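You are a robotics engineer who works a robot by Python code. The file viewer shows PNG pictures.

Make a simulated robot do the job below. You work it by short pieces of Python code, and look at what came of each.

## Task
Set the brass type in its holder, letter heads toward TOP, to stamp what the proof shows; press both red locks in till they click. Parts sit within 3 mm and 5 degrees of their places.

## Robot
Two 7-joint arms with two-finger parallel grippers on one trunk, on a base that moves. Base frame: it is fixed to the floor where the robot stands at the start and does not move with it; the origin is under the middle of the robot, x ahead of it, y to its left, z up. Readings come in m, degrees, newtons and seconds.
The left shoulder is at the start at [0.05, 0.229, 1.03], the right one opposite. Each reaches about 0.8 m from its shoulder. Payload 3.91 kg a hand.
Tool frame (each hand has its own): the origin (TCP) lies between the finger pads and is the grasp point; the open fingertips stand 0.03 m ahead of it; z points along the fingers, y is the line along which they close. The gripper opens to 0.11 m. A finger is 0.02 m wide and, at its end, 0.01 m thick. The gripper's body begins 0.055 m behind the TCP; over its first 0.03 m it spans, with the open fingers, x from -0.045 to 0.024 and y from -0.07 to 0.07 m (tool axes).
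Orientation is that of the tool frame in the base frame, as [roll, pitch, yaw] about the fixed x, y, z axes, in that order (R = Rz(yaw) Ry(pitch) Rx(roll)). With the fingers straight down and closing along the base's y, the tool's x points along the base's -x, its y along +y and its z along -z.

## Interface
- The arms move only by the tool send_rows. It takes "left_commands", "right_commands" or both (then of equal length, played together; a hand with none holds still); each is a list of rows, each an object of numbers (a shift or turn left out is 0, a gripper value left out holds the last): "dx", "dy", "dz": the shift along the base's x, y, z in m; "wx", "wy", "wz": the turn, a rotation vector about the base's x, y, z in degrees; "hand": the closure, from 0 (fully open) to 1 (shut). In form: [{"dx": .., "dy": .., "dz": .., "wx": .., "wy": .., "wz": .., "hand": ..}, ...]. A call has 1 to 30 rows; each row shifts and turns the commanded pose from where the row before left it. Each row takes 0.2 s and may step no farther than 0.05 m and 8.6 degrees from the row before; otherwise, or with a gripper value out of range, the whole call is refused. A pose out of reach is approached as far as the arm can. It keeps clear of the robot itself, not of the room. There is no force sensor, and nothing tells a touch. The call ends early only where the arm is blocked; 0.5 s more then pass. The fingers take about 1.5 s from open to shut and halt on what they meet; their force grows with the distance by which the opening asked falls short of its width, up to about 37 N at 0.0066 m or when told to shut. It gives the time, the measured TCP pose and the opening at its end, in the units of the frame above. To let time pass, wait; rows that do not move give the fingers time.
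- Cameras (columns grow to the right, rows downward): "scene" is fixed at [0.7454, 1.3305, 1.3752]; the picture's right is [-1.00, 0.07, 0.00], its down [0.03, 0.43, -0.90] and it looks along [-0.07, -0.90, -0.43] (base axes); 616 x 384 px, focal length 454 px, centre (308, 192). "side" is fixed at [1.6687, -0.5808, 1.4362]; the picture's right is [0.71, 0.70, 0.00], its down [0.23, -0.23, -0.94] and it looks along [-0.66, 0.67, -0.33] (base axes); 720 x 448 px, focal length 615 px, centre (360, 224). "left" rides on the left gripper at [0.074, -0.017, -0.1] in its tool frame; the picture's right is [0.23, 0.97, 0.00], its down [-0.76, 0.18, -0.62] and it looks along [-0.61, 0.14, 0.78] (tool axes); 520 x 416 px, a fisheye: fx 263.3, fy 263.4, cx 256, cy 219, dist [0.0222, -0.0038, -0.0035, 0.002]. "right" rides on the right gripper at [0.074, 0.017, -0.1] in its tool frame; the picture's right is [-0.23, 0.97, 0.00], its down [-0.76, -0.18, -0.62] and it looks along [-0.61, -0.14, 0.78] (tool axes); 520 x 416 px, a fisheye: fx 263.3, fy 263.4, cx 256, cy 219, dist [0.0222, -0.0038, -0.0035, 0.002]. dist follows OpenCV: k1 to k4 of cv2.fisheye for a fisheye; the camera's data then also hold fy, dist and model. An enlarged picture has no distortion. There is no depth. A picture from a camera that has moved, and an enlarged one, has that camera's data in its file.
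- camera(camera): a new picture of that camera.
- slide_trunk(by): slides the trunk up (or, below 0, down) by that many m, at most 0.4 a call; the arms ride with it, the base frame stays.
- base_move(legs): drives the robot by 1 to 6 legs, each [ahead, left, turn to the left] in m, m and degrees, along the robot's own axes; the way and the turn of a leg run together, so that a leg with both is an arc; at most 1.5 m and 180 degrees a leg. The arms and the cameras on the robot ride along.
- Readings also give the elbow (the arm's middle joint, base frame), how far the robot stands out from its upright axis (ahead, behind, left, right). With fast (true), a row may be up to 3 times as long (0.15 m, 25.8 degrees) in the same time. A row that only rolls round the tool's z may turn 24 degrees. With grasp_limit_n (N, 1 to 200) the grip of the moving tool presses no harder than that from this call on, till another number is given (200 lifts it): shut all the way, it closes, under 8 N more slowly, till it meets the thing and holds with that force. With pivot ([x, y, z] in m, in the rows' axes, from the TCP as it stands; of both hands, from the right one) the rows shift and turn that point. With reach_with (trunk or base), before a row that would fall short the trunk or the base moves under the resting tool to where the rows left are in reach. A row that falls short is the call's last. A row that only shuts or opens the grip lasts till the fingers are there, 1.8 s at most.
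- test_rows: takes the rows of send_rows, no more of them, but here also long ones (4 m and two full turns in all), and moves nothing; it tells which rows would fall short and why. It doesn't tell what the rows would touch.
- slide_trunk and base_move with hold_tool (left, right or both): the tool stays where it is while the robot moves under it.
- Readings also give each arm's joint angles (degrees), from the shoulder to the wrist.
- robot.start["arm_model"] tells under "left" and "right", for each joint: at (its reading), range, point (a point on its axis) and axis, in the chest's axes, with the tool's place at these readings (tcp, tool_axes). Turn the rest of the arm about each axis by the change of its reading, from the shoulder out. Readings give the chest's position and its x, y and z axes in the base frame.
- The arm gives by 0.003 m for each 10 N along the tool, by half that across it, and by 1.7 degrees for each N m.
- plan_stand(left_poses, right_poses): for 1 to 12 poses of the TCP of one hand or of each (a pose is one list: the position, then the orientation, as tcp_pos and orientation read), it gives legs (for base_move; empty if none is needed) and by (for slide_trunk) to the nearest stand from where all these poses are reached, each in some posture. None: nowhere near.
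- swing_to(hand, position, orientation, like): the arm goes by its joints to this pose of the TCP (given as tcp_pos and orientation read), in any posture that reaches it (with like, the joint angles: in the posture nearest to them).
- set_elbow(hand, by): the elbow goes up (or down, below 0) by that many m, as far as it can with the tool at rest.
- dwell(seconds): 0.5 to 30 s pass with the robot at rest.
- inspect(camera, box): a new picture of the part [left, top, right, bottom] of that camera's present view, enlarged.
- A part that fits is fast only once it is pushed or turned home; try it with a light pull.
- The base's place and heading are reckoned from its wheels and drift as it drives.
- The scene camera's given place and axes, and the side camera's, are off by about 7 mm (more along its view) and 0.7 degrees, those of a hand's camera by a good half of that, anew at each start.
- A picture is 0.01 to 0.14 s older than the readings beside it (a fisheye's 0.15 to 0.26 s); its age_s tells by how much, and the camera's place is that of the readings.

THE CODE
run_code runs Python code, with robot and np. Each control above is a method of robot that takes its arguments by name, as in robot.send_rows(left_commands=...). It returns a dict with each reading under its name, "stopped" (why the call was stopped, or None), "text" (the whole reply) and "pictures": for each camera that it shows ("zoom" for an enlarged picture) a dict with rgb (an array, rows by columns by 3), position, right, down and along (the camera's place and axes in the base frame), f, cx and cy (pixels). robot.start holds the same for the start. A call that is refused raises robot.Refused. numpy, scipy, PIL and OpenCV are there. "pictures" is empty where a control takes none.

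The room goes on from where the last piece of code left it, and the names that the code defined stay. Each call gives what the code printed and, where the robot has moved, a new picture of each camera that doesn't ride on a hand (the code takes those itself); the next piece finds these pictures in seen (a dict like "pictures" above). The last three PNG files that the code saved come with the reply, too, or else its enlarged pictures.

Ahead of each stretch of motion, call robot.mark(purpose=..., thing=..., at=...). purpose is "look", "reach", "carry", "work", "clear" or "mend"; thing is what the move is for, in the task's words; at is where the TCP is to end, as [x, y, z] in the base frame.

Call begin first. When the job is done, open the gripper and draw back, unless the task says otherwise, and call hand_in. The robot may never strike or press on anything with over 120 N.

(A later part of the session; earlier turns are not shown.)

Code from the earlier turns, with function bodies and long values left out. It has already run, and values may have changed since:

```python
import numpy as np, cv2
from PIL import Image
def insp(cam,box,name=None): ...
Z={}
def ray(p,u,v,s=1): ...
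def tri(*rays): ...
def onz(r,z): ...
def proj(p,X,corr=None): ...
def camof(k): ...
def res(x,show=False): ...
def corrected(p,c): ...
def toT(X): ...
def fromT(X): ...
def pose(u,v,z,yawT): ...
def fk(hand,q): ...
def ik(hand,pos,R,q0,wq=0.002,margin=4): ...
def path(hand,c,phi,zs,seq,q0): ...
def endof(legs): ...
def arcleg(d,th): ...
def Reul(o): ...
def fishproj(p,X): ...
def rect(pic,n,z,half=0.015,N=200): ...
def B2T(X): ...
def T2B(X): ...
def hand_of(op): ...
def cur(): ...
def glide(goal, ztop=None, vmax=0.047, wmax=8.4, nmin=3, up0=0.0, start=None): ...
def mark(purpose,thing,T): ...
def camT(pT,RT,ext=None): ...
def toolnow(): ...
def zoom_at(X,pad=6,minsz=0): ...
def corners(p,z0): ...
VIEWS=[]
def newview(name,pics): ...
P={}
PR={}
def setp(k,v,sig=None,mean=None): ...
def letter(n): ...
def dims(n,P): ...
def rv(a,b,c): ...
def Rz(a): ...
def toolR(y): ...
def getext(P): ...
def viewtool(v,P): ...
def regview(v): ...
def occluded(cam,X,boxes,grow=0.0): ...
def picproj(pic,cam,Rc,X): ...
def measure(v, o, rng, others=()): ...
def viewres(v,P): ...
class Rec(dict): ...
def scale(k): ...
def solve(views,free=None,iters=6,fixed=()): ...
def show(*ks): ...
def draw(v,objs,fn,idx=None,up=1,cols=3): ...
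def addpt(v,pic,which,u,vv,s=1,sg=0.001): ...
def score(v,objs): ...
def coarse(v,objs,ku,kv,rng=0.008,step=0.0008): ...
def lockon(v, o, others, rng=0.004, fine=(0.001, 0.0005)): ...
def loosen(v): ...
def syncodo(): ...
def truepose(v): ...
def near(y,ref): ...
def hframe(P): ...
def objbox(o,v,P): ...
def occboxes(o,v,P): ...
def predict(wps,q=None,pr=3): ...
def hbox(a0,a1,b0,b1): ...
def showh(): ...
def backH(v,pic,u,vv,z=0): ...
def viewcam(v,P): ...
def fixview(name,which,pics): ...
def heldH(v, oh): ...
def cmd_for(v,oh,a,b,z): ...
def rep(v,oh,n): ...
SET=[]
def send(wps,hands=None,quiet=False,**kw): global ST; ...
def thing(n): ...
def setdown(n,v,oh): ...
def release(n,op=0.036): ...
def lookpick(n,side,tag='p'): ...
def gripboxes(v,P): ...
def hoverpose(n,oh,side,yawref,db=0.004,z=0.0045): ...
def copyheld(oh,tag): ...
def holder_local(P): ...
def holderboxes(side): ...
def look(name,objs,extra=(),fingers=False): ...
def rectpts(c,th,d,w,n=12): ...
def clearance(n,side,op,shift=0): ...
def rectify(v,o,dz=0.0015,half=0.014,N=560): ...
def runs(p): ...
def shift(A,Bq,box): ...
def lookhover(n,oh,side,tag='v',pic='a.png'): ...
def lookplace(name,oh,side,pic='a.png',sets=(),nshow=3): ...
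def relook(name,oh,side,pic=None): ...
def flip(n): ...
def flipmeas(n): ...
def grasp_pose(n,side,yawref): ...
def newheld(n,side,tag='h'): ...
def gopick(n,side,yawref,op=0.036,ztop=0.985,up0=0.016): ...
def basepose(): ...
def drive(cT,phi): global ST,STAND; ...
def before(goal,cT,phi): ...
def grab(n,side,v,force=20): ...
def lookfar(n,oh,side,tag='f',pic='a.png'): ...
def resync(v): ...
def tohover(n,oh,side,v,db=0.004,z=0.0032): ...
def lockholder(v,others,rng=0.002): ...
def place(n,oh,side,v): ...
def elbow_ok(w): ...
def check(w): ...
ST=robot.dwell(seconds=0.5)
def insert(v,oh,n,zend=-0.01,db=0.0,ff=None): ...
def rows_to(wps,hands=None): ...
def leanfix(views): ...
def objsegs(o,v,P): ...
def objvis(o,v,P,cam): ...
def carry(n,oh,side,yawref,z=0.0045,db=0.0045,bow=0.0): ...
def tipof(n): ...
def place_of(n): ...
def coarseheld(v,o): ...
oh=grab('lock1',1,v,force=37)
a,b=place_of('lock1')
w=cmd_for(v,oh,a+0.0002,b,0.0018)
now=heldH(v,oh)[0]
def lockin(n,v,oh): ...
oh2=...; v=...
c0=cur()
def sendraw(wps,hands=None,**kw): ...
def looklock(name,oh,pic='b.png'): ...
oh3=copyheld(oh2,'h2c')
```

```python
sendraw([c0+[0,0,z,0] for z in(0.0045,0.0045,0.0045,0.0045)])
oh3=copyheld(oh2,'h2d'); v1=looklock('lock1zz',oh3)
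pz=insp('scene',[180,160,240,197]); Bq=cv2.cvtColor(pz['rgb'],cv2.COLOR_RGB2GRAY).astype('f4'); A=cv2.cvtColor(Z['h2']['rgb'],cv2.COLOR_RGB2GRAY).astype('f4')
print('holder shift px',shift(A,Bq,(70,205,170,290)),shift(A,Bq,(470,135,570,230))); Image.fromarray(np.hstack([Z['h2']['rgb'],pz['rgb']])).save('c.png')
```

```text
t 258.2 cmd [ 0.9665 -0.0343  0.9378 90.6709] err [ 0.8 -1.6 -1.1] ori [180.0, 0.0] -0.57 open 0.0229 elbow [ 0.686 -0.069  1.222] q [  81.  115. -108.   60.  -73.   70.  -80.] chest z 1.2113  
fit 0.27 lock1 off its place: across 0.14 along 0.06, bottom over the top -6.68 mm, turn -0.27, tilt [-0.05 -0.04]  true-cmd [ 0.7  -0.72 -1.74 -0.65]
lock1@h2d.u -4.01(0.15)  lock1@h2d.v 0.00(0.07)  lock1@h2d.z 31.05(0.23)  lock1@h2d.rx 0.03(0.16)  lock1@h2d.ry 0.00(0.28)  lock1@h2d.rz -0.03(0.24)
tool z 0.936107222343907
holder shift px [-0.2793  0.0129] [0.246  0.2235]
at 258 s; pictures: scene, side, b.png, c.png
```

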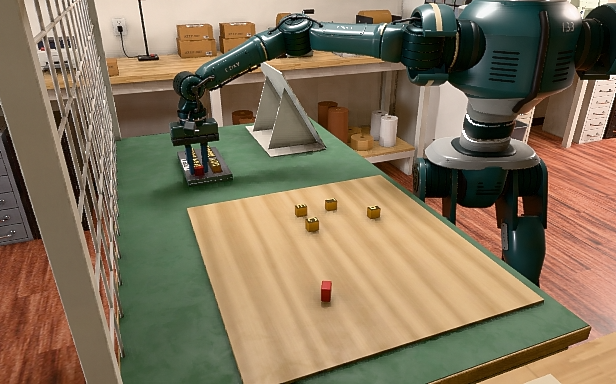

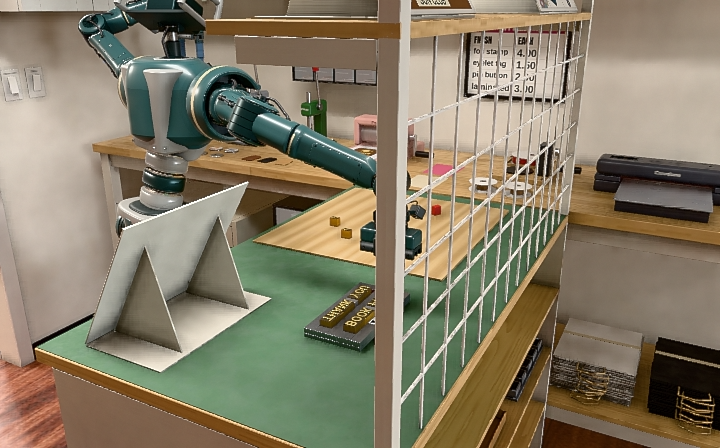

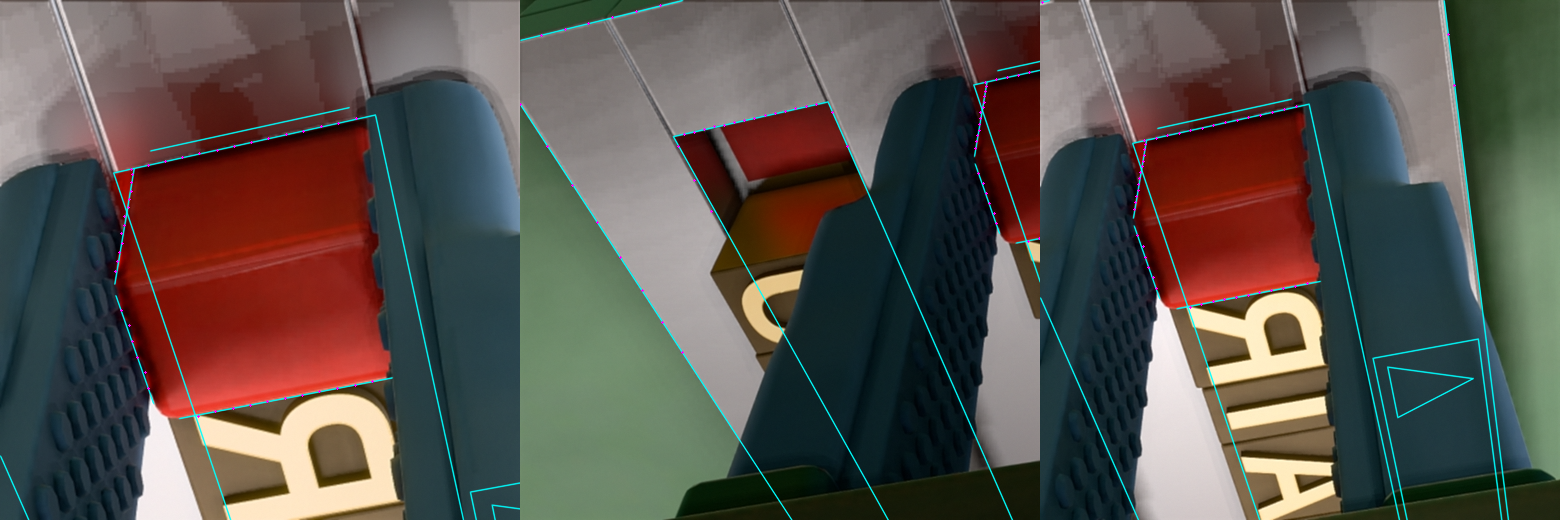

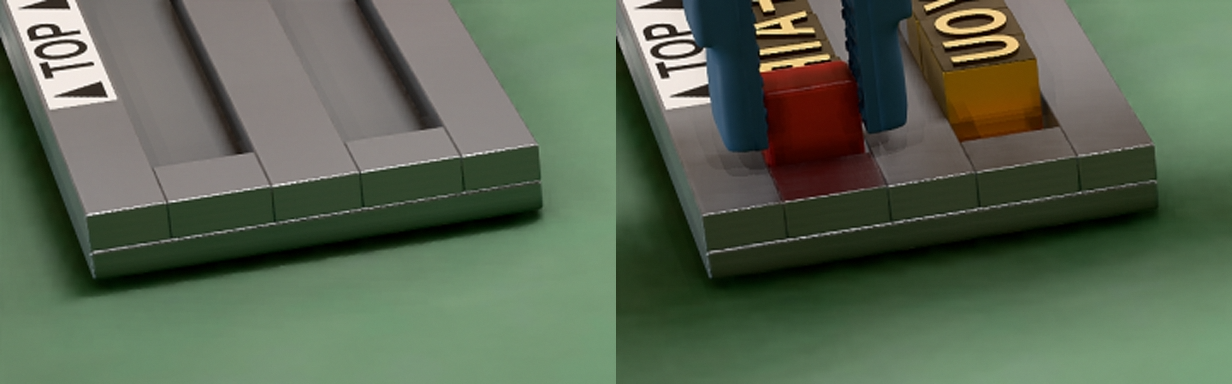

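```python
c1=cur(); mark('mend','red lock',c0+[0,0,0.016,0])
r=sendraw([c1+[0,0,z,0] for z in(0,0,0,0.002,0.004,0.004,0.004)],[1.0]*7,grasp_limit_n=1.5)
c0s=c0; c0=cur()-[0,0,0.0017,0]; oh3=copyheld(oh2,'h2e'); v1=looklock('lock1t',oh3); c0=c0s
```

```text
t 259.7 cmd [ 0.9665 -0.0343  0.9418 90.6709] err [ 1.6 -0.1 -0. ] ori [180.0, -0.1] -0.07 open 0.0238 elbow [ 0.683 -0.067  1.227] q [  80.  116. -106.   60.  -73.   71.  -80.] chest z 1.2113  
fit 0.31 lock1 off its place: across -0.18 along 0.45, bottom over the top -1.81 mm, turn 0.05, tilt [ 0.13 -0.41]  true-cmd [ 0.46 -0.65 -0.9  -0.34]
lock1@h2e.u -3.81(0.13)  lock1@h2e.v -0.01(0.06)  lock1@h2e.z 31.01(0.22)  lock1@h2e.rx 0.11(0.16)  lock1@h2e.ry 0.30(0.24)  lock1@h2e.rz -0.05(0.24)
tool z 0.940944405719711
at 260 s; pictures: scene, side, b.png
```

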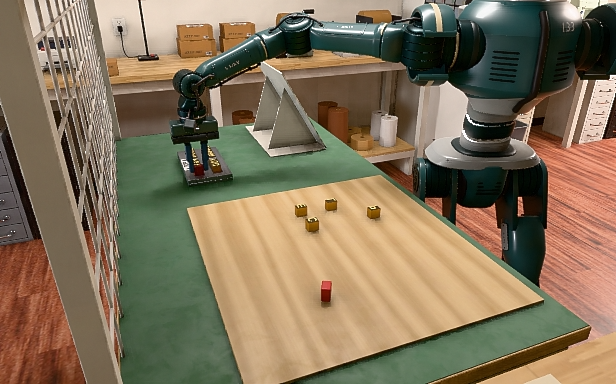

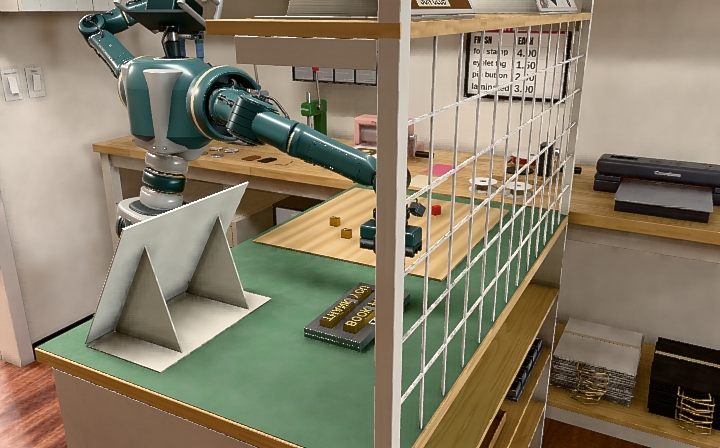

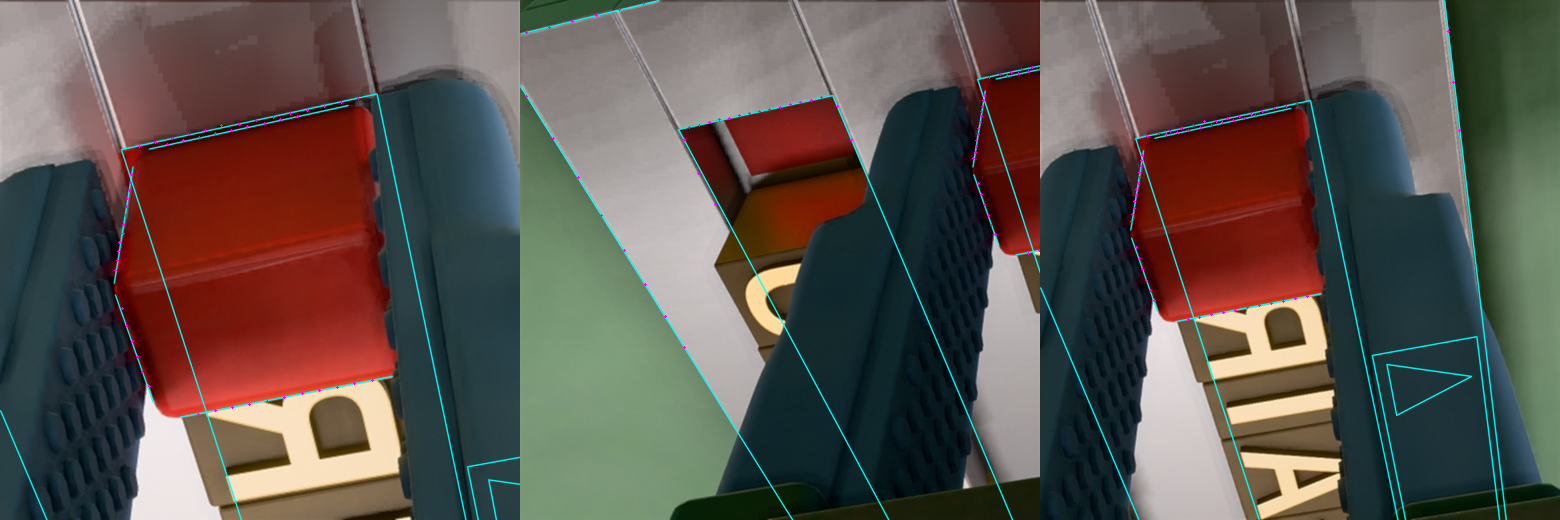

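```python
c1=cur(); mark('mend','red lock',c1+[0,0,0.006,0])
r=sendraw([c1+[0,0,z,0] for z in(0,0.002,0.005,0.006,0.006,0.006)],[1.0]*6,grasp_limit_n=37)
oh=copyheld(oh2,'hb'); v=look('lock1r',[oh],extra=holderboxes(1)); oth=[oh,'holder']+SET
lockon(v,oh,oth,rng=0,fine=(0.0006,0.0004)); lockholder(v,oth,0.002); print(solve([v],free=lambda k:k.startswith(('lock1r.',oh+'.')),iters=8)); rep(v,oh,'lock1'); show(*[oh+'.'+a for a in('u','v','z','rx','ry','rz')]); draw(v,['holder',oh],'b.png',idx=[0,3,4])
```

```text
t 261.2 cmd [ 0.9665 -0.0343  0.9478 90.6709] err [ 1.2 -0.8  0.8] ori [180.0, -0.1] -0.07 open 0.0229 elbow [ 0.682 -0.072  1.224] q [  82.  116. -105.   60.  -75.   72.  -80.] chest z 1.2118  
[0.43]
lock1 off its place: across 0.78 along 1.39, bottom over the top 5.38 mm, turn 0.35, tilt [-0.03 -0.42]  true-cmd [ 1.23  0.24  0.12 -0.01]
lock1@hb.u -3.77(0.16)  lock1@hb.v 0.10(0.07)  lock1@hb.z 30.84(0.26)  lock1@hb.rx -0.02(0.16)  lock1@hb.ry 0.31(0.24)  lock1@hb.rz -0.02(0.24)
at 261 s; pictures: scene, side, b.png
```

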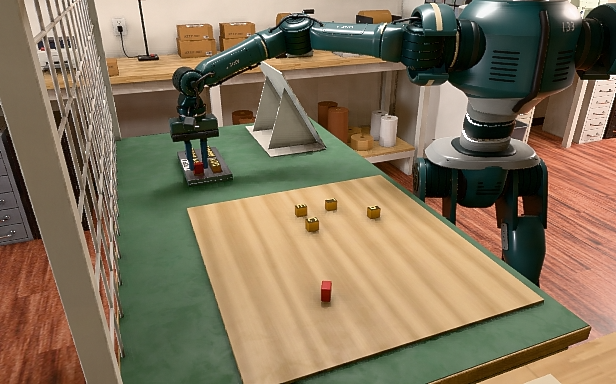

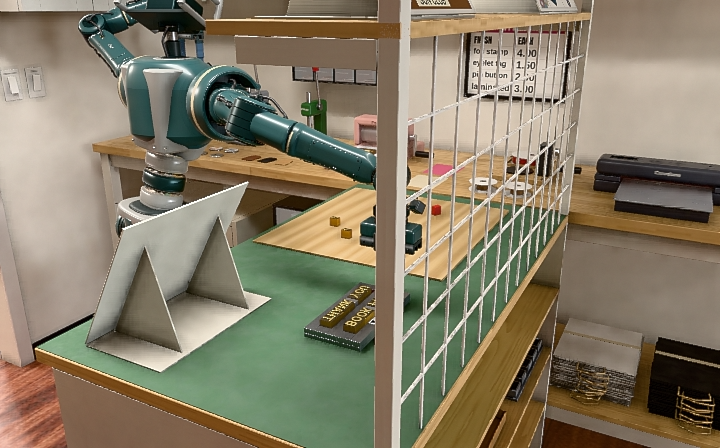

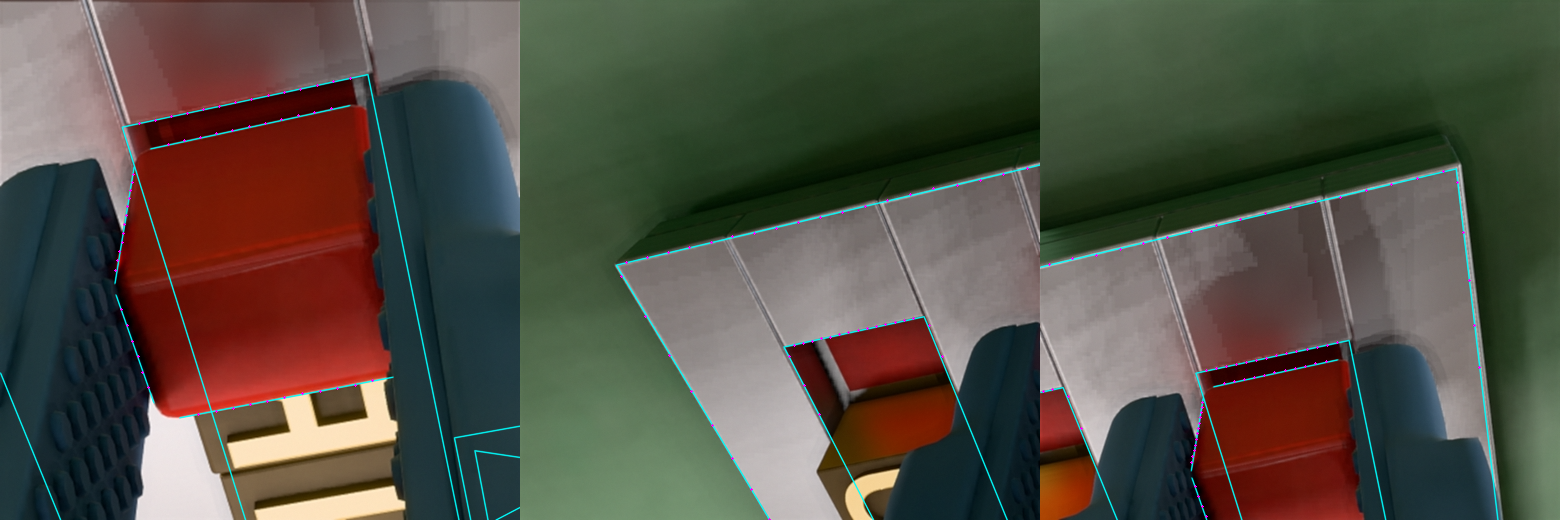

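```python
def centre(n,oh,v,tag):
    a,b=place_of(n)
    for i in range(3):
        now=heldH(v,oh)[0]
        if now[2]<0.003 and abs(now[0]-a)<0.0006 and abs(now[1]-b)<0.0007: return v
        w=cmd_for(v,oh,a+0.15*(now[0]-a),b,max(0.0014,min(0.002,now[2]-0.0004))); send([w,w,w]); v=relook(n+tag+str(i),oh,1)
    now=heldH(v,oh)[0]
    if abs(now[0]-a)<0.0007 and abs(now[1]-b)<0.0008: return v
    raise RuntimeError('not centred')
mark('mend','red lock',c0)
v=centre('lock1',oh,v,'c'); VIEWS[:]=[q for q in VIEWS if q['name']!='lock1x']; v,oh2=lockin('lock1',v,oh)
def press(n,depth=0.009):
    global c0
    c0=cur(); mark('work','red lock',c0)
    sendraw([c0+[0,0,-z,0] for z in(depth/3,depth*2/3,depth,depth,depth,depth,depth/2,0,0,0)])
if heldH(v,oh2)[0][2]<-0.008:
    press('lock1'); oh3=copyheld(oh2,'h2f'); v1=looklock('lock1s',oh3)
```

```text
t 261.9 cmd [ 0.9658 -0.0357  0.9445 90.3168] err [ 0.3 -0.8 -1.1] ori [-180.0, -0.1] -0.42 open 0.0229 elbow [ 0.682 -0.071  1.224] q [  82.  116. -106.   60.  -74.   72.  -79.] chest z 1.2118  
fit 0.42 lock1 off its place: across -0.53 along -0.65, bottom over the top 0.05 mm, turn -0.28, tilt [-0.01 -0.37]  true-cmd [ 0.65 -0.38 -1.83 -0.29]
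t 263.6 cmd [ 0.9664 -0.0346  0.9344 90.6013] err [-0.  -0.4 -0.3] ori [-180.0, -0.1] -0.1 open 0.0229 elbow [ 0.686 -0.068  1.222] q [  83.  115. -108.   60.  -74.   70.  -80.] chest z 1.2118  
fit 0.3 lock1 off its place: across -0.23 along 0.01, bottom over the top -8.51 mm, turn 0.16, tilt [-0.07 -0.29]  true-cmd [ 0.34 -0.73 -0.48 -0.13]
lock1@h2.u -3.76(0.19)  lock1@h2.v 0.11(0.08)  lock1@h2.z 30.70(0.29)  lock1@h2.rx -0.03(0.18)  lock1@h2.ry 0.28(0.29)  lock1@h2.rz -0.02(0.24)
t 265.7 cmd [ 0.9664 -0.0346  0.9344 90.6013] err [ 0.6 -1.   0.3] ori [-180.0, -0.1] -0.1 open 0.0229 elbow [ 0.686 -0.068  1.222] q [  82.  115. -109.   60.  -73.   70.  -80.] chest z 1.2117  
Traceback (most recent call last):
  File "code90", line 18, in <module>
    press('lock1'); oh3=copyheld(oh2,'h2f'); v1=looklock('lock1s',oh3)
                                                ~~~~~~~~^^^^^^^^^^^^^^
  File "code85", line 13, in looklock
    lockon(v,oh,oth,rng=0,fine=(0.0012,0.0006,0.0004)); lockholder(v,oth,0.002)
                                                        ~~~~~~~~~~^^^^^^^^^^^^^
  File "code67", line 17, in lockholder
    if best[3]>0.5: raise RuntimeError('poor holder fit')
                    ^^^^^^^^^^^^^^^^^^^^^^^^^^^^^^^^^^^^^
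RuntimeError: poor holder fit
at 266 s; pictures: scene, side, b.png
```

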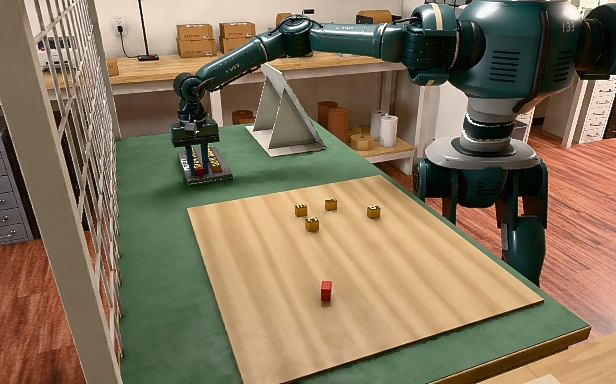

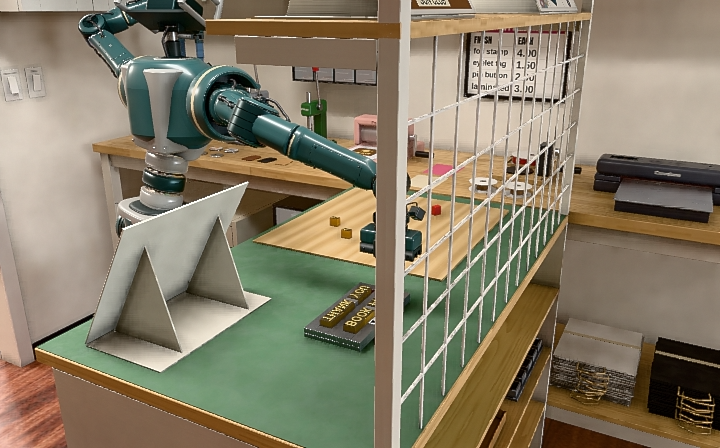

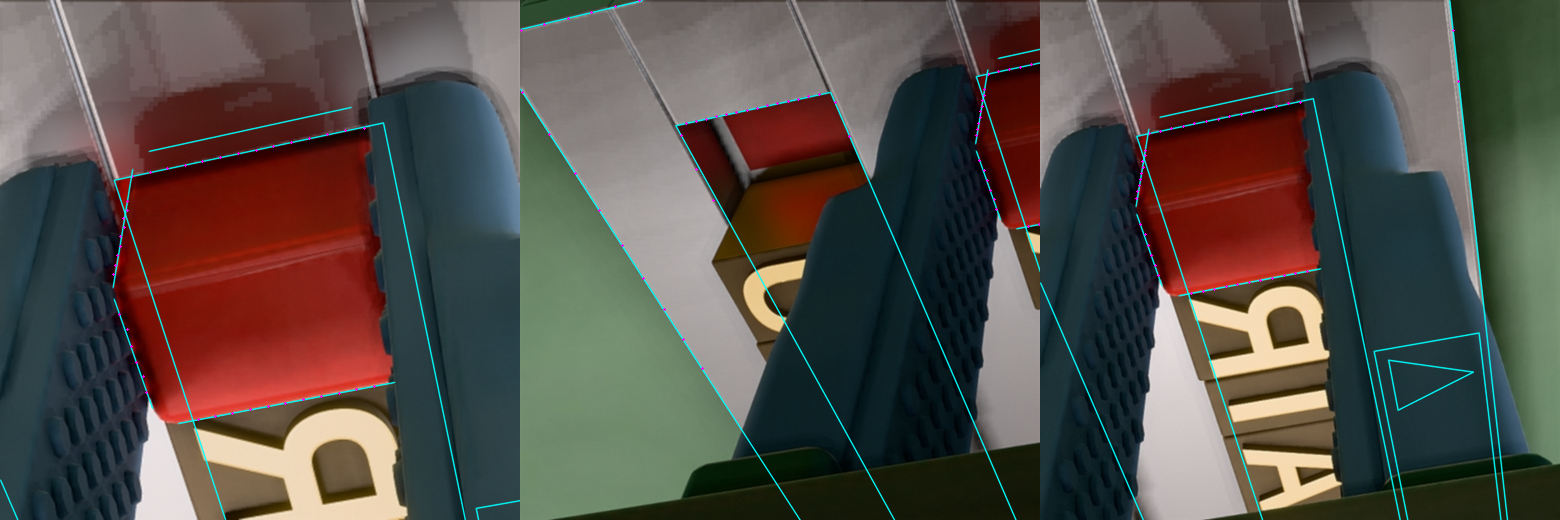

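```python
v1=VIEWS.pop(); print(v1['name'],v1['q'],len(v1['meas']['holder']))
solve([v1],free=lambda k:k.startswith(('lock1s.',oh3+'.')),iters=8); rep(v1,oh3,'lock1'); draw(v1,['holder',oh3],'b.png',idx=range(5))
```

```text
lock1s 0.5099502725637297 63
lock1 off its place: across 0.64 along 1.11, bottom over the top -8.64 mm, turn 0.33, tilt [-0.04 -0.29]  true-cmd [ 1.22  0.33 -0.58  0.03]
at 266 s; pictures: b.png
```

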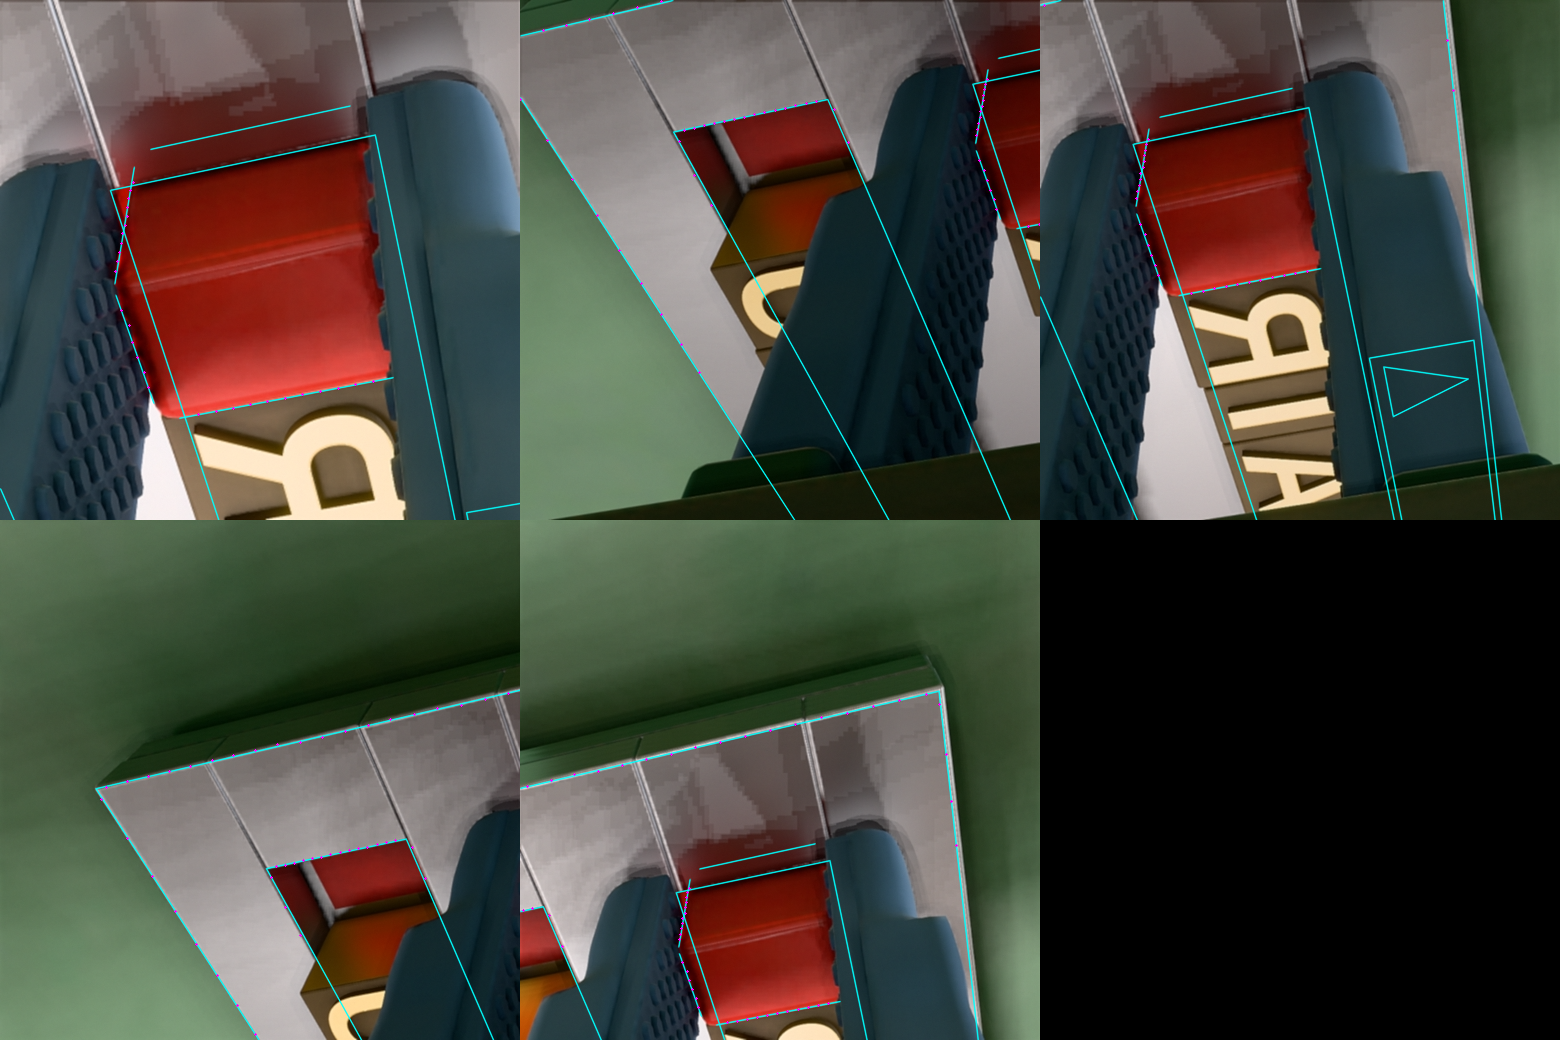

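```python
def lightpull():
    c1=cur(); mark('work','red lock',c1+[0,0,0.006,0])
    before_=[robot.inspect(camera='right',box=[205,135,305,235])['pictures']['zoom']['rgb'],insp('scene',[180,150,240,187])['rgb']]
    sendraw([c1+[0,0,z,0] for z in(0,0,0,0.001,0.003,0.005,0.006,0.006,0.006)],[1.0]*9,grasp_limit_n=1.5)
    after=[robot.inspect(camera='right',box=[205,135,305,235])['pictures']['zoom']['rgb'],insp('scene',[180,150,240,187])['rgb']]
    Image.fromarray(np.hstack([before_[0],after[0]])).save('a.png'); Image.fromarray(np.hstack([before_[1],after[1]])).save('b.png')
lightpull()
```

```text
t 267.6 cmd [ 0.9664 -0.0346  0.9404 90.6013] err [ 0.5 -2.4 -0.5] ori [-179.9, -0.2] -0.2 open 0.0237 elbow [ 0.685 -0.07   1.223] q [  82.  116. -107.   60.  -74.   71.  -80.] chest z 1.2118
at 268 s; pictures: scene, side, a.png, b.png
```

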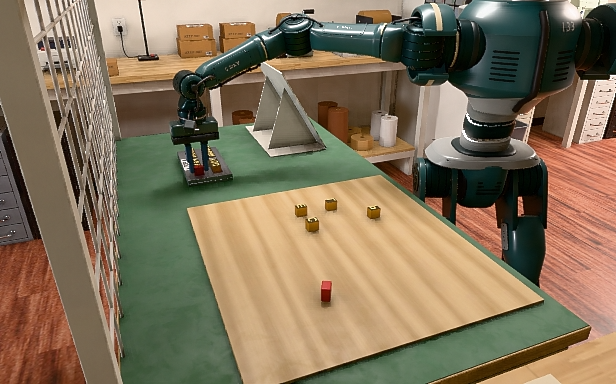

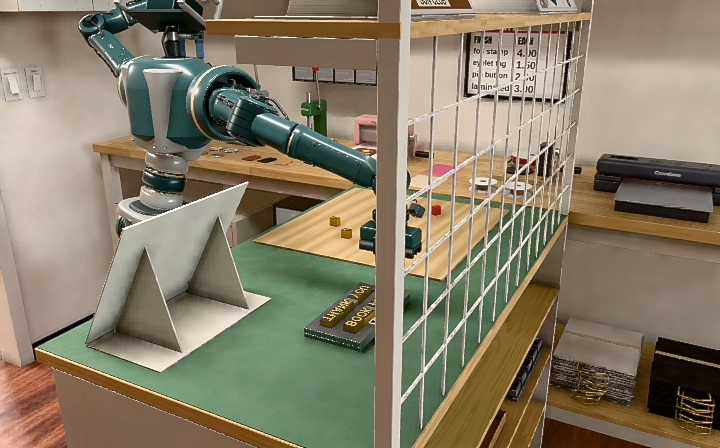

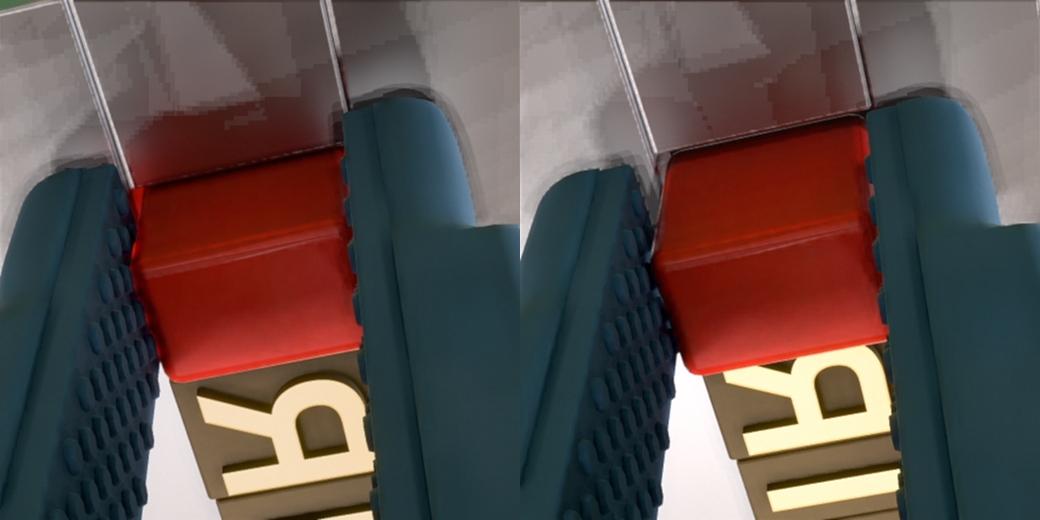

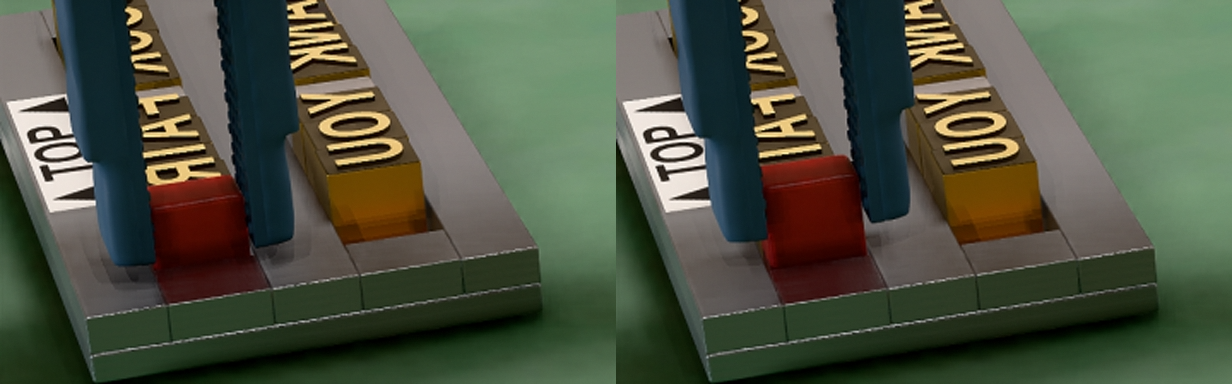

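```python
def lockholder(v,others,rng=0.002):
    nm=v['name']+'.'; ks=[nm+a for a in('x','y','z','rx','ry','rz')]; m=v['meas']; pts=v['pts']; v['pts']=[]; keeppr={k:PR[k] for k in ks}
    for k in ks: P[k]=0.
    d=B2T(v['cmd']['p'])-viewtool(v,P)[0]; res_=[]
    for k in ks[:3]: PR[k]=(0,0.003)
    for x0 in [d,np.zeros(3)]+[d+[0,0,z] for z in(-0.001,0.001,-0.002,0.002,-0.003)]:
        for k in ks: P[k]=0.
        for k,x in zip(ks,x0): P[k]=x
        v['meas']={}
        coarse(v,['holder'],ks[0],ks[1],max(rng,0.002),0.0005 if rng<0.004 else 0.001)
        for g in (0.001,0.0007,0.0005):
            measure(v,'holder',g,others); solve([v],free=lambda k:k in ks,iters=4)
        measure(v,'holder',0.0006,others); r=viewres(v,P); res_.append((float(np.exp(-(r/0.5)**2).sum()),{k:P[k] for k in ks},v['meas']['holder'],float(np.median(np.abs(r)))))
    best=max(res_,key=lambda t:t[0]); P.update(best[1]); PR.update(keeppr); m['holder']=best[2]; v['meas']=m; v['pts']=pts; v['q']=best[3]
    if best[3]>0.5: print('POOR holder fit',best[3])
for nm in('lock1r',):
    q=[x for x in VIEWS if x['name']==nm][0]; lockholder(q,[oh]+SET); solve([q],free=lambda k:k.startswith(nm+'.')); print(q['q'],end=' '); rep(q,oh,'lock1')
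lockholder(v1,[oh3]+SET); solve([v1],free=lambda k:k.startswith('lock1s.')); print(v1['q'],end=' '); rep(v1,oh3,'lock1')
c1=cur(); mark('mend','red lock',c1+[0,0,0.008,0])
r=sendraw([c1+[0,0,z,0] for z in(0,0.002,0.006,0.008,0.008,0.008)],[1.0]*6,grasp_limit_n=37)
oh=copyheld(oh2,'hc'); PR[oh+'.u']=(P[oh+'.u'],0.001); PR[oh+'.ry']=(0,1.0); v=look('lock1r2',[oh],extra=holderboxes(1)); oth=[oh,'holder']+SET
coarseheld(v,oh); lockon(v,oh,oth,rng=0,fine=(0.0006,0.0004)); lockholder(v,oth,0.002); print(solve([v],free=lambda k:k.startswith(('lock1r2.',oh+'.')),iters=8)); rep(v,oh,'lock1'); show(*[oh+'.'+a for a in('u','v','z','rx','ry','rz')]); draw(v,['holder',oh],'b.png',idx=[0,3,4])
```

```text
0.3011694934233302 lock1 off its place: across 0.77 along 1.43, bottom over the top 5.49 mm, turn 0.37, tilt [-0.04 -0.49]  true-cmd [1.34 0.56 7.67 0.08]
0.3034785906380185 lock1 off its place: across -0.05 along 0.53, bottom over the top -9.60 mm, turn 0.17, tilt [-0.05 -0.31]  true-cmd [ 0.53 -0.26 -7.55 -0.13]
t 268.9 cmd [ 0.9664 -0.0346  0.9484 90.6013] err [ 0.8 -1.2 -2.3] ori [-179.9, -0.2] -0.1 open 0.0229 elbow [ 0.683 -0.073  1.228] q [  81.  116. -105.   60.  -74.   72.  -80.] chest z 1.2118  
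[0.34]
lock1 off its place: across 0.73 along 0.64, bottom over the top 4.73 mm, turn 0.31, tilt [-0.13 -0.27]  true-cmd [ 1.23 -0.61 -0.6   0.03]
lock1@hc.u -3.32(0.17)  lock1@hc.v 0.21(0.08)  lock1@hc.z 31.33(0.30)  lock1@hc.rx -0.19(0.17)  lock1@hc.ry 0.12(0.36)  lock1@hc.rz -0.02(0.24)
at 269 s; pictures: scene, side, b.png
```

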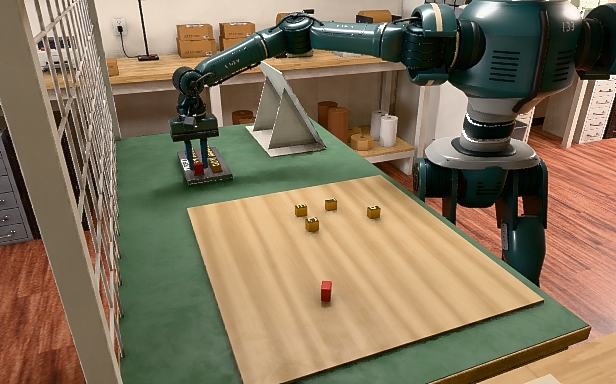

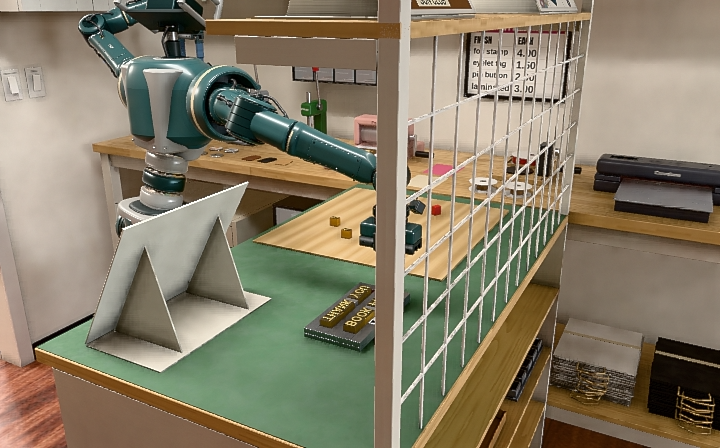

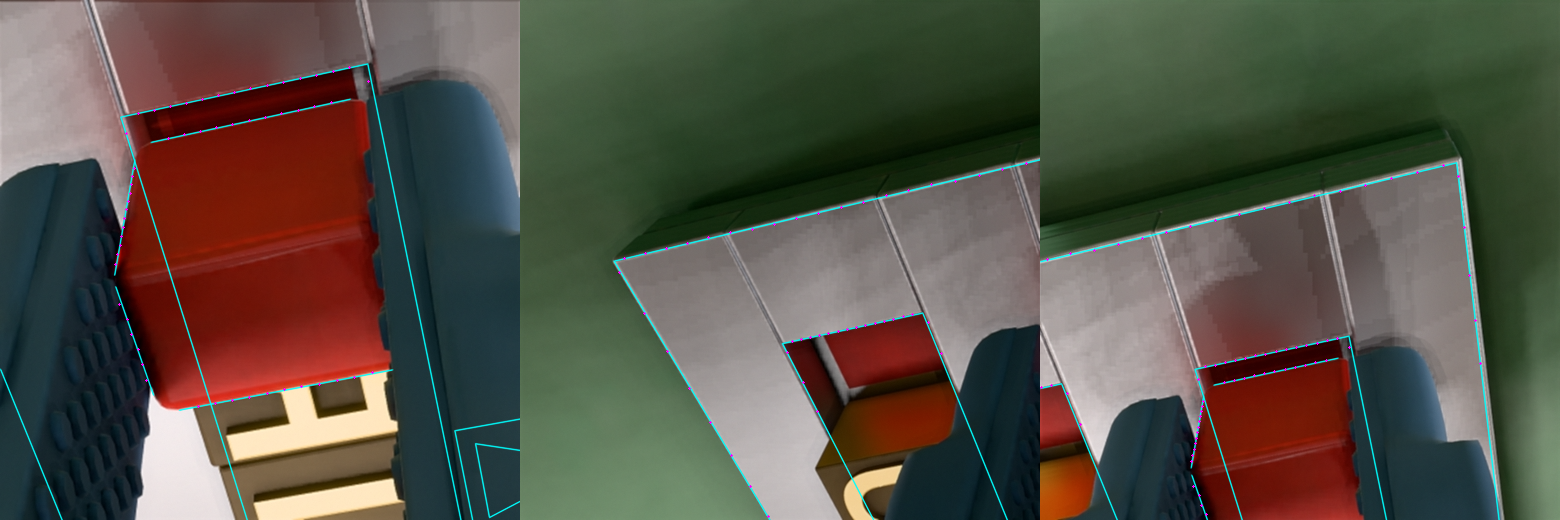

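```python
print([w['name'] for w in VIEWS[-8:]])
r=robot.camera(camera='right'); Image.fromarray(r['pictures']['right']['rgb']).resize((1040,832)).save('a.png')
insp('scene',[150,120,270,195],'b.png')
print(cur(), heldH(v,oh), place_of('lock1'))
```

```text
['lock1p', 'lock1v', 'lock1w', 'lock1w2', 'lock1r', 'lock1c0', 'lock1x', 'lock1r2']
[ 0.9664 -0.0346  0.9484 90.6013] (array([0.0243, 0.0775, 0.0047, 0.3131]), array([-0.1344, -0.2686])) [0.0236 0.0768]
at 269 s; pictures: a.png, b.png
```

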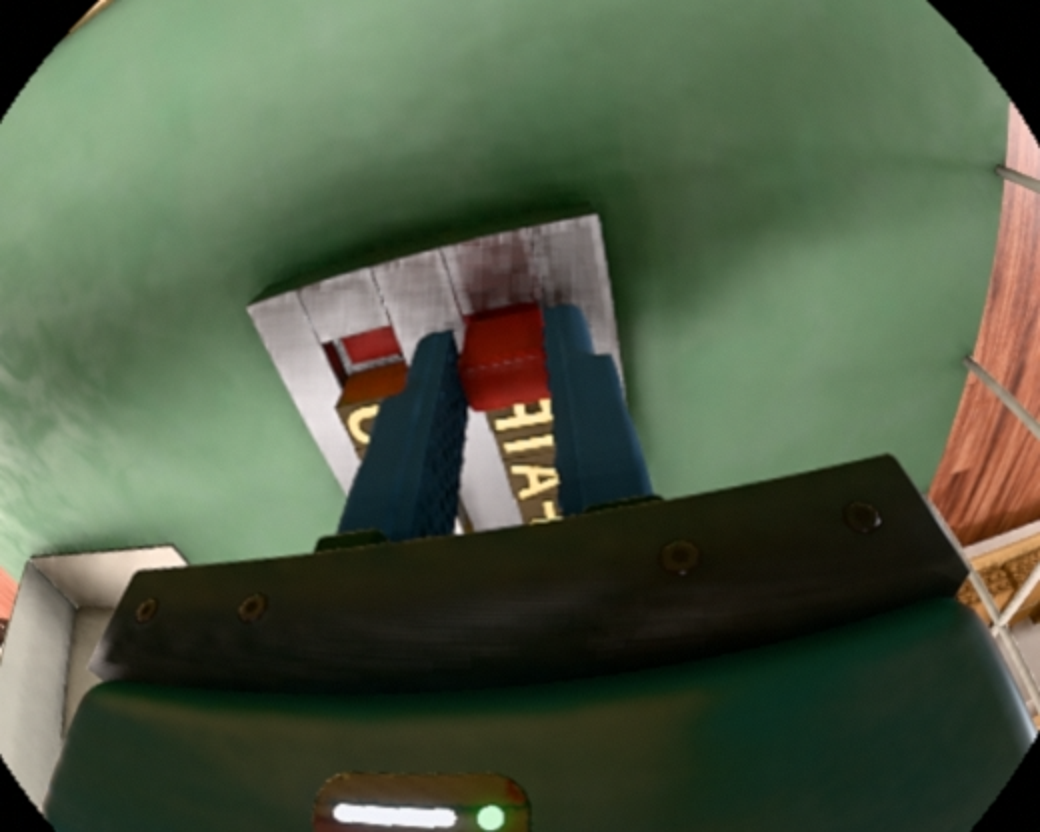

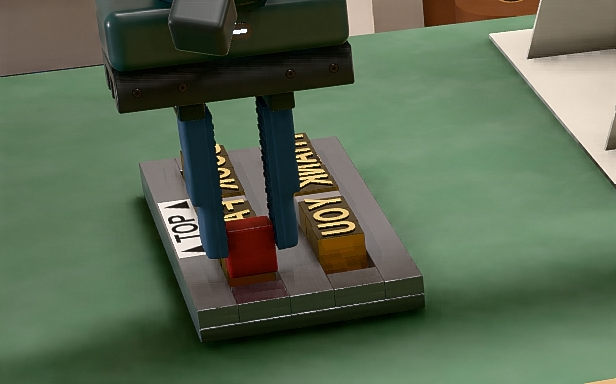

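```python
VIEWS[:]=[w for w in VIEWS if w['name']!='lock1x']
print('dims',objbox(oh,v,P)[2], {k:P[k] for k in P if k.startswith(('D','dim','H'))})
a_,b_=place_of('lock1')
mark('mend','red lock',cmd_for(v,oh,a_,b_+0.0006,-0.01))
v=centre('lock1',oh,v,'d')
print(heldH(v,oh))
```

```text
dims [0.0239 0.0159 0.0259] {'H.u': np.float64(0.6805357107895431), 'H.v': np.float64(0.36802171346043155), 'H.th': np.float64(11.902499698602684), 'HW': np.float64(0.0558121013202189), 'HLh': np.float64(0.10763737734759167), 'Hsw': np.float64(0.03618012860636654), 'Hsi': np.float64(0.01095400128992939), 'Hl1': np.float64(0.08583978431014652), 'Hl2': np.float64(0.08823906435741265), 'Hdep': np.float64(0.009692034308890976), 'Htot': np.float64(0.018), 'Ha0': np.float64(0.03757097403018664), 'Ha1': np.float64(0.05459898087872133), 'Hb0': np.float64(-0.040039084829864575), 'Hb1': np.float64(0.040023694474294456), 'Hta': np.float64(0.039612410373706934), 'Htb': np.float64(0.052942240140860346), 'Ht1': np.float64(-0.03205600512073646), 'Ht2': np.float64(0.0319600133466041), 'Htw': np.float64(0.005683985878410018), 'Hp.x': np.float64(-0.00020069708583994977), 'Hp.rx': np.float64(0.02130279802854256), 'Hp.y': np.float64(-0.0015441460732920176), 'Hp.ry': np.float64(-0.22031369670715836), 'Hp.z': np.float64(-0.0005562608668921658), 'Hp.rz': np.float64(-0.07418427782592918), 'H@h.u': np.float64(-0.004056148972520713), 'H@h.v': np.float64(-0.0003726631751299284), 'H@h.z': np.float64(0.03333447450239077), 'H@h.rx': np.float64(-0.0196469036902395), 'H@h.ry': np.float64(0.329329674022536), 'H@h.rz': np.float64(0.016909539755572894), 'Hv.x': np.float64(0.00047523762169181564), 'Hv.rx': np.float64(0.029560870603830797), 'Hv.y': np.float64(-0.0018128221300415693), 'Hv.ry': np.float64(0.07974242121777035),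 'Hv.z': np.float64(-8.995302064890245e-05), 'Hv.rz': np.float64(-0.031228426947829638), 'Hw.x': np.float64(0.00016322379246403162), 'Hw.rx': np.float64(0.08670329600718733), 'Hw.y': np.float64(0.00032796835831581895), 'Hw.ry': np.float64(0.05661300583875487), 'Hw.z': np.float64(0.000438686720205201), 'Hw.rz': np.float64(-0.03859363536253766), 'H@h2.u': np.float64(-0.003830180581581829), 'H@h2.v': np.float64(-0.0002817714225406381), 'H@h2.z': np.float64(0.03281011857932728), 'H@h2.rx': np.float64(0.02260740900716196), 'H@h2.ry': np.float64(0.19778041907288174), 'H@h2.rz': np.float64(0.040326825949431114), 'Hx.x': np.float64(-9.678535541644093e-06), 'Hx.rx': np.float64(-0.03479946419449467), 'Hx.y': np.float64(-0.0005679145273796247), 'Hx.ry': np.float64(-0.05633762708278602), 'Hx.z': np.float64(-0.0006385929474340958), 'Hx.rz': np.float64(0.00705183234318456), 'H@s.u': -0.023440833485219168, 'H@s.v': -0.06116648122272692, 'H@s.th': 0.0, 'H@s.z': 0.0}
t 269.6 cmd [ 0.9657 -0.0353  0.9457 90.2882] err [ 1.4 -0.4 -1.6] ori [-180.0, 0.0] -0.29 open 0.0229 elbow [ 0.683 -0.073  1.228] q [  81.  116. -106.   60.  -74.   71.  -79.] chest z 1.2118  
fit 0.43 lock1 off its place: across -0.33 along 1.02, bottom over the top 2.29 mm, turn -0.21, tilt [-0.13 -0.13]  true-cmd [ 0.83  0.52 -0.31 -0.19]
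t 270.3 cmd [ 0.966  -0.0363  0.9453 90.5   ] err [ 1.  -0.8 -2.1] ori [-180.0, 0.0] -0.4 open 0.0229 elbow [ 0.683 -0.073  1.228] q [  81.  116. -106.   60.  -74.   71.  -80.] chest z 1.2118  
fit 0.43 lock1 off its place: across -0.10 along 0.04, bottom over the top 1.73 mm, turn -0.16, tilt [-0.12 -0.19]  true-cmd [ 0.77  0.51 -0.47 -0.35]
(array([ 0.0235,  0.0769,  0.0017, -0.1607]), array([-0.1166, -0.1915]))
at 270 s; pictures: scene, side, 935_zoom.png, 936_zoom.png, 937_zoom.png
```

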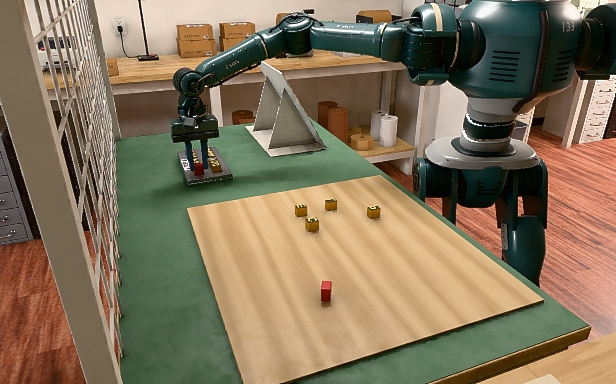

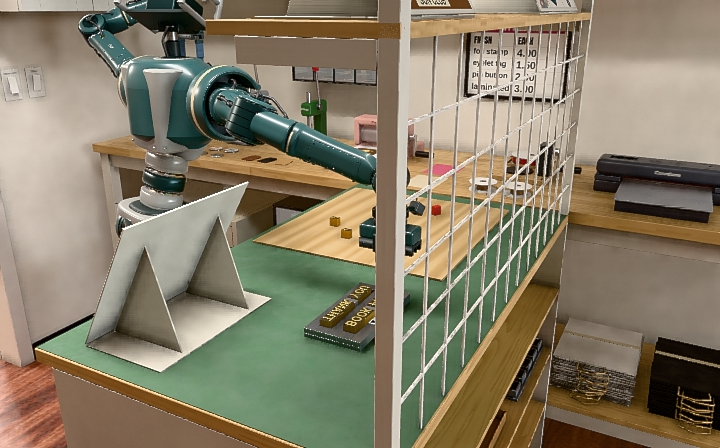

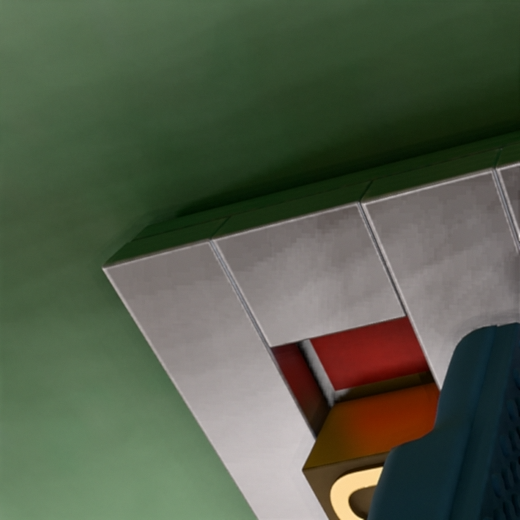

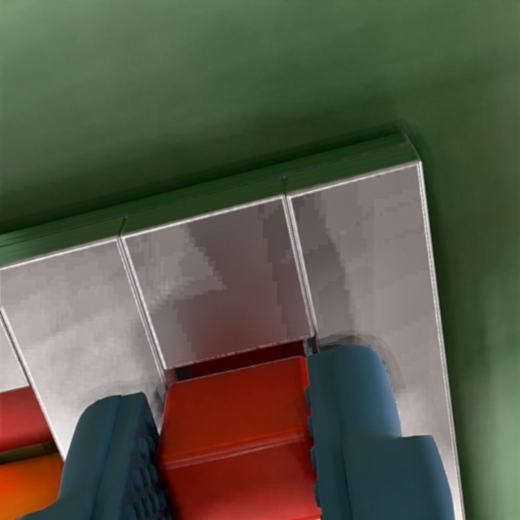

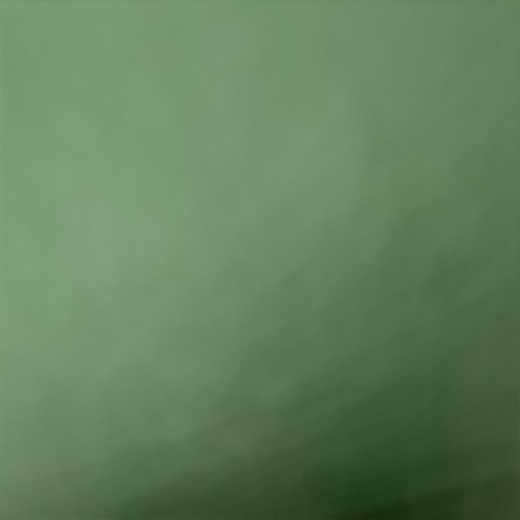

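```python
def lockin(n,v,oh,tag='x',e=0.0006):
    a,b=place_of(n)
    send([cmd_for(v,oh,a,b+db,z) for db,z in((0,0.0006),(0,-0.0014),(0.25*e,-0.004),(0.7*e,-0.007),(e,-0.0095),(e,-0.01),(e,-0.01),(e,-0.01))])
    oh2=copyheld(oh,'h2'+tag); return lookplace(n+tag,oh2,1,pic='b.png'),oh2
v,oh2=lockin('lock1',v,oh,'x3')
SB=[180,150,240,187]; RB=[205,135,305,235]
def snap(): return [robot.inspect(camera='right',box=RB)['pictures']['zoom']['rgb'],insp('scene',SB)['rgb']]
S0=snap(); Image.fromarray(S0[1]).save('a.png')
print(ST['right_tcp_pos'])
```

```text
t 272.0 cmd [ 0.9661 -0.0357  0.9335 90.6608] err [0.8 1.2 1.7] ori [-179.8, -0.2] -0.06 open 0.0229 elbow [ 0.686 -0.068  1.22 ] q [  82.  115. -109.   59.  -73.   70.  -80.] chest z 1.2124  
fit 0.25 lock1 off its place: across -0.02 along 0.64, bottom over the top -9.33 mm, turn 0.11, tilt [ 0.01 -0.21]  true-cmd [ 0.81  0.54  0.2  -0.23]
lock1@h2x3.u -3.36(0.19)  lock1@h2x3.v 0.23(0.08)  lock1@h2x3.z 31.33(0.29)  lock1@h2x3.rx -0.19(0.18)  lock1@h2x3.ry 0.06(0.72)  lock1@h2x3.rz -0.00(0.23)
[0.9336, 0.2617, 0.9352]
at 272 s; pictures: scene, side, b.png, a.png
```

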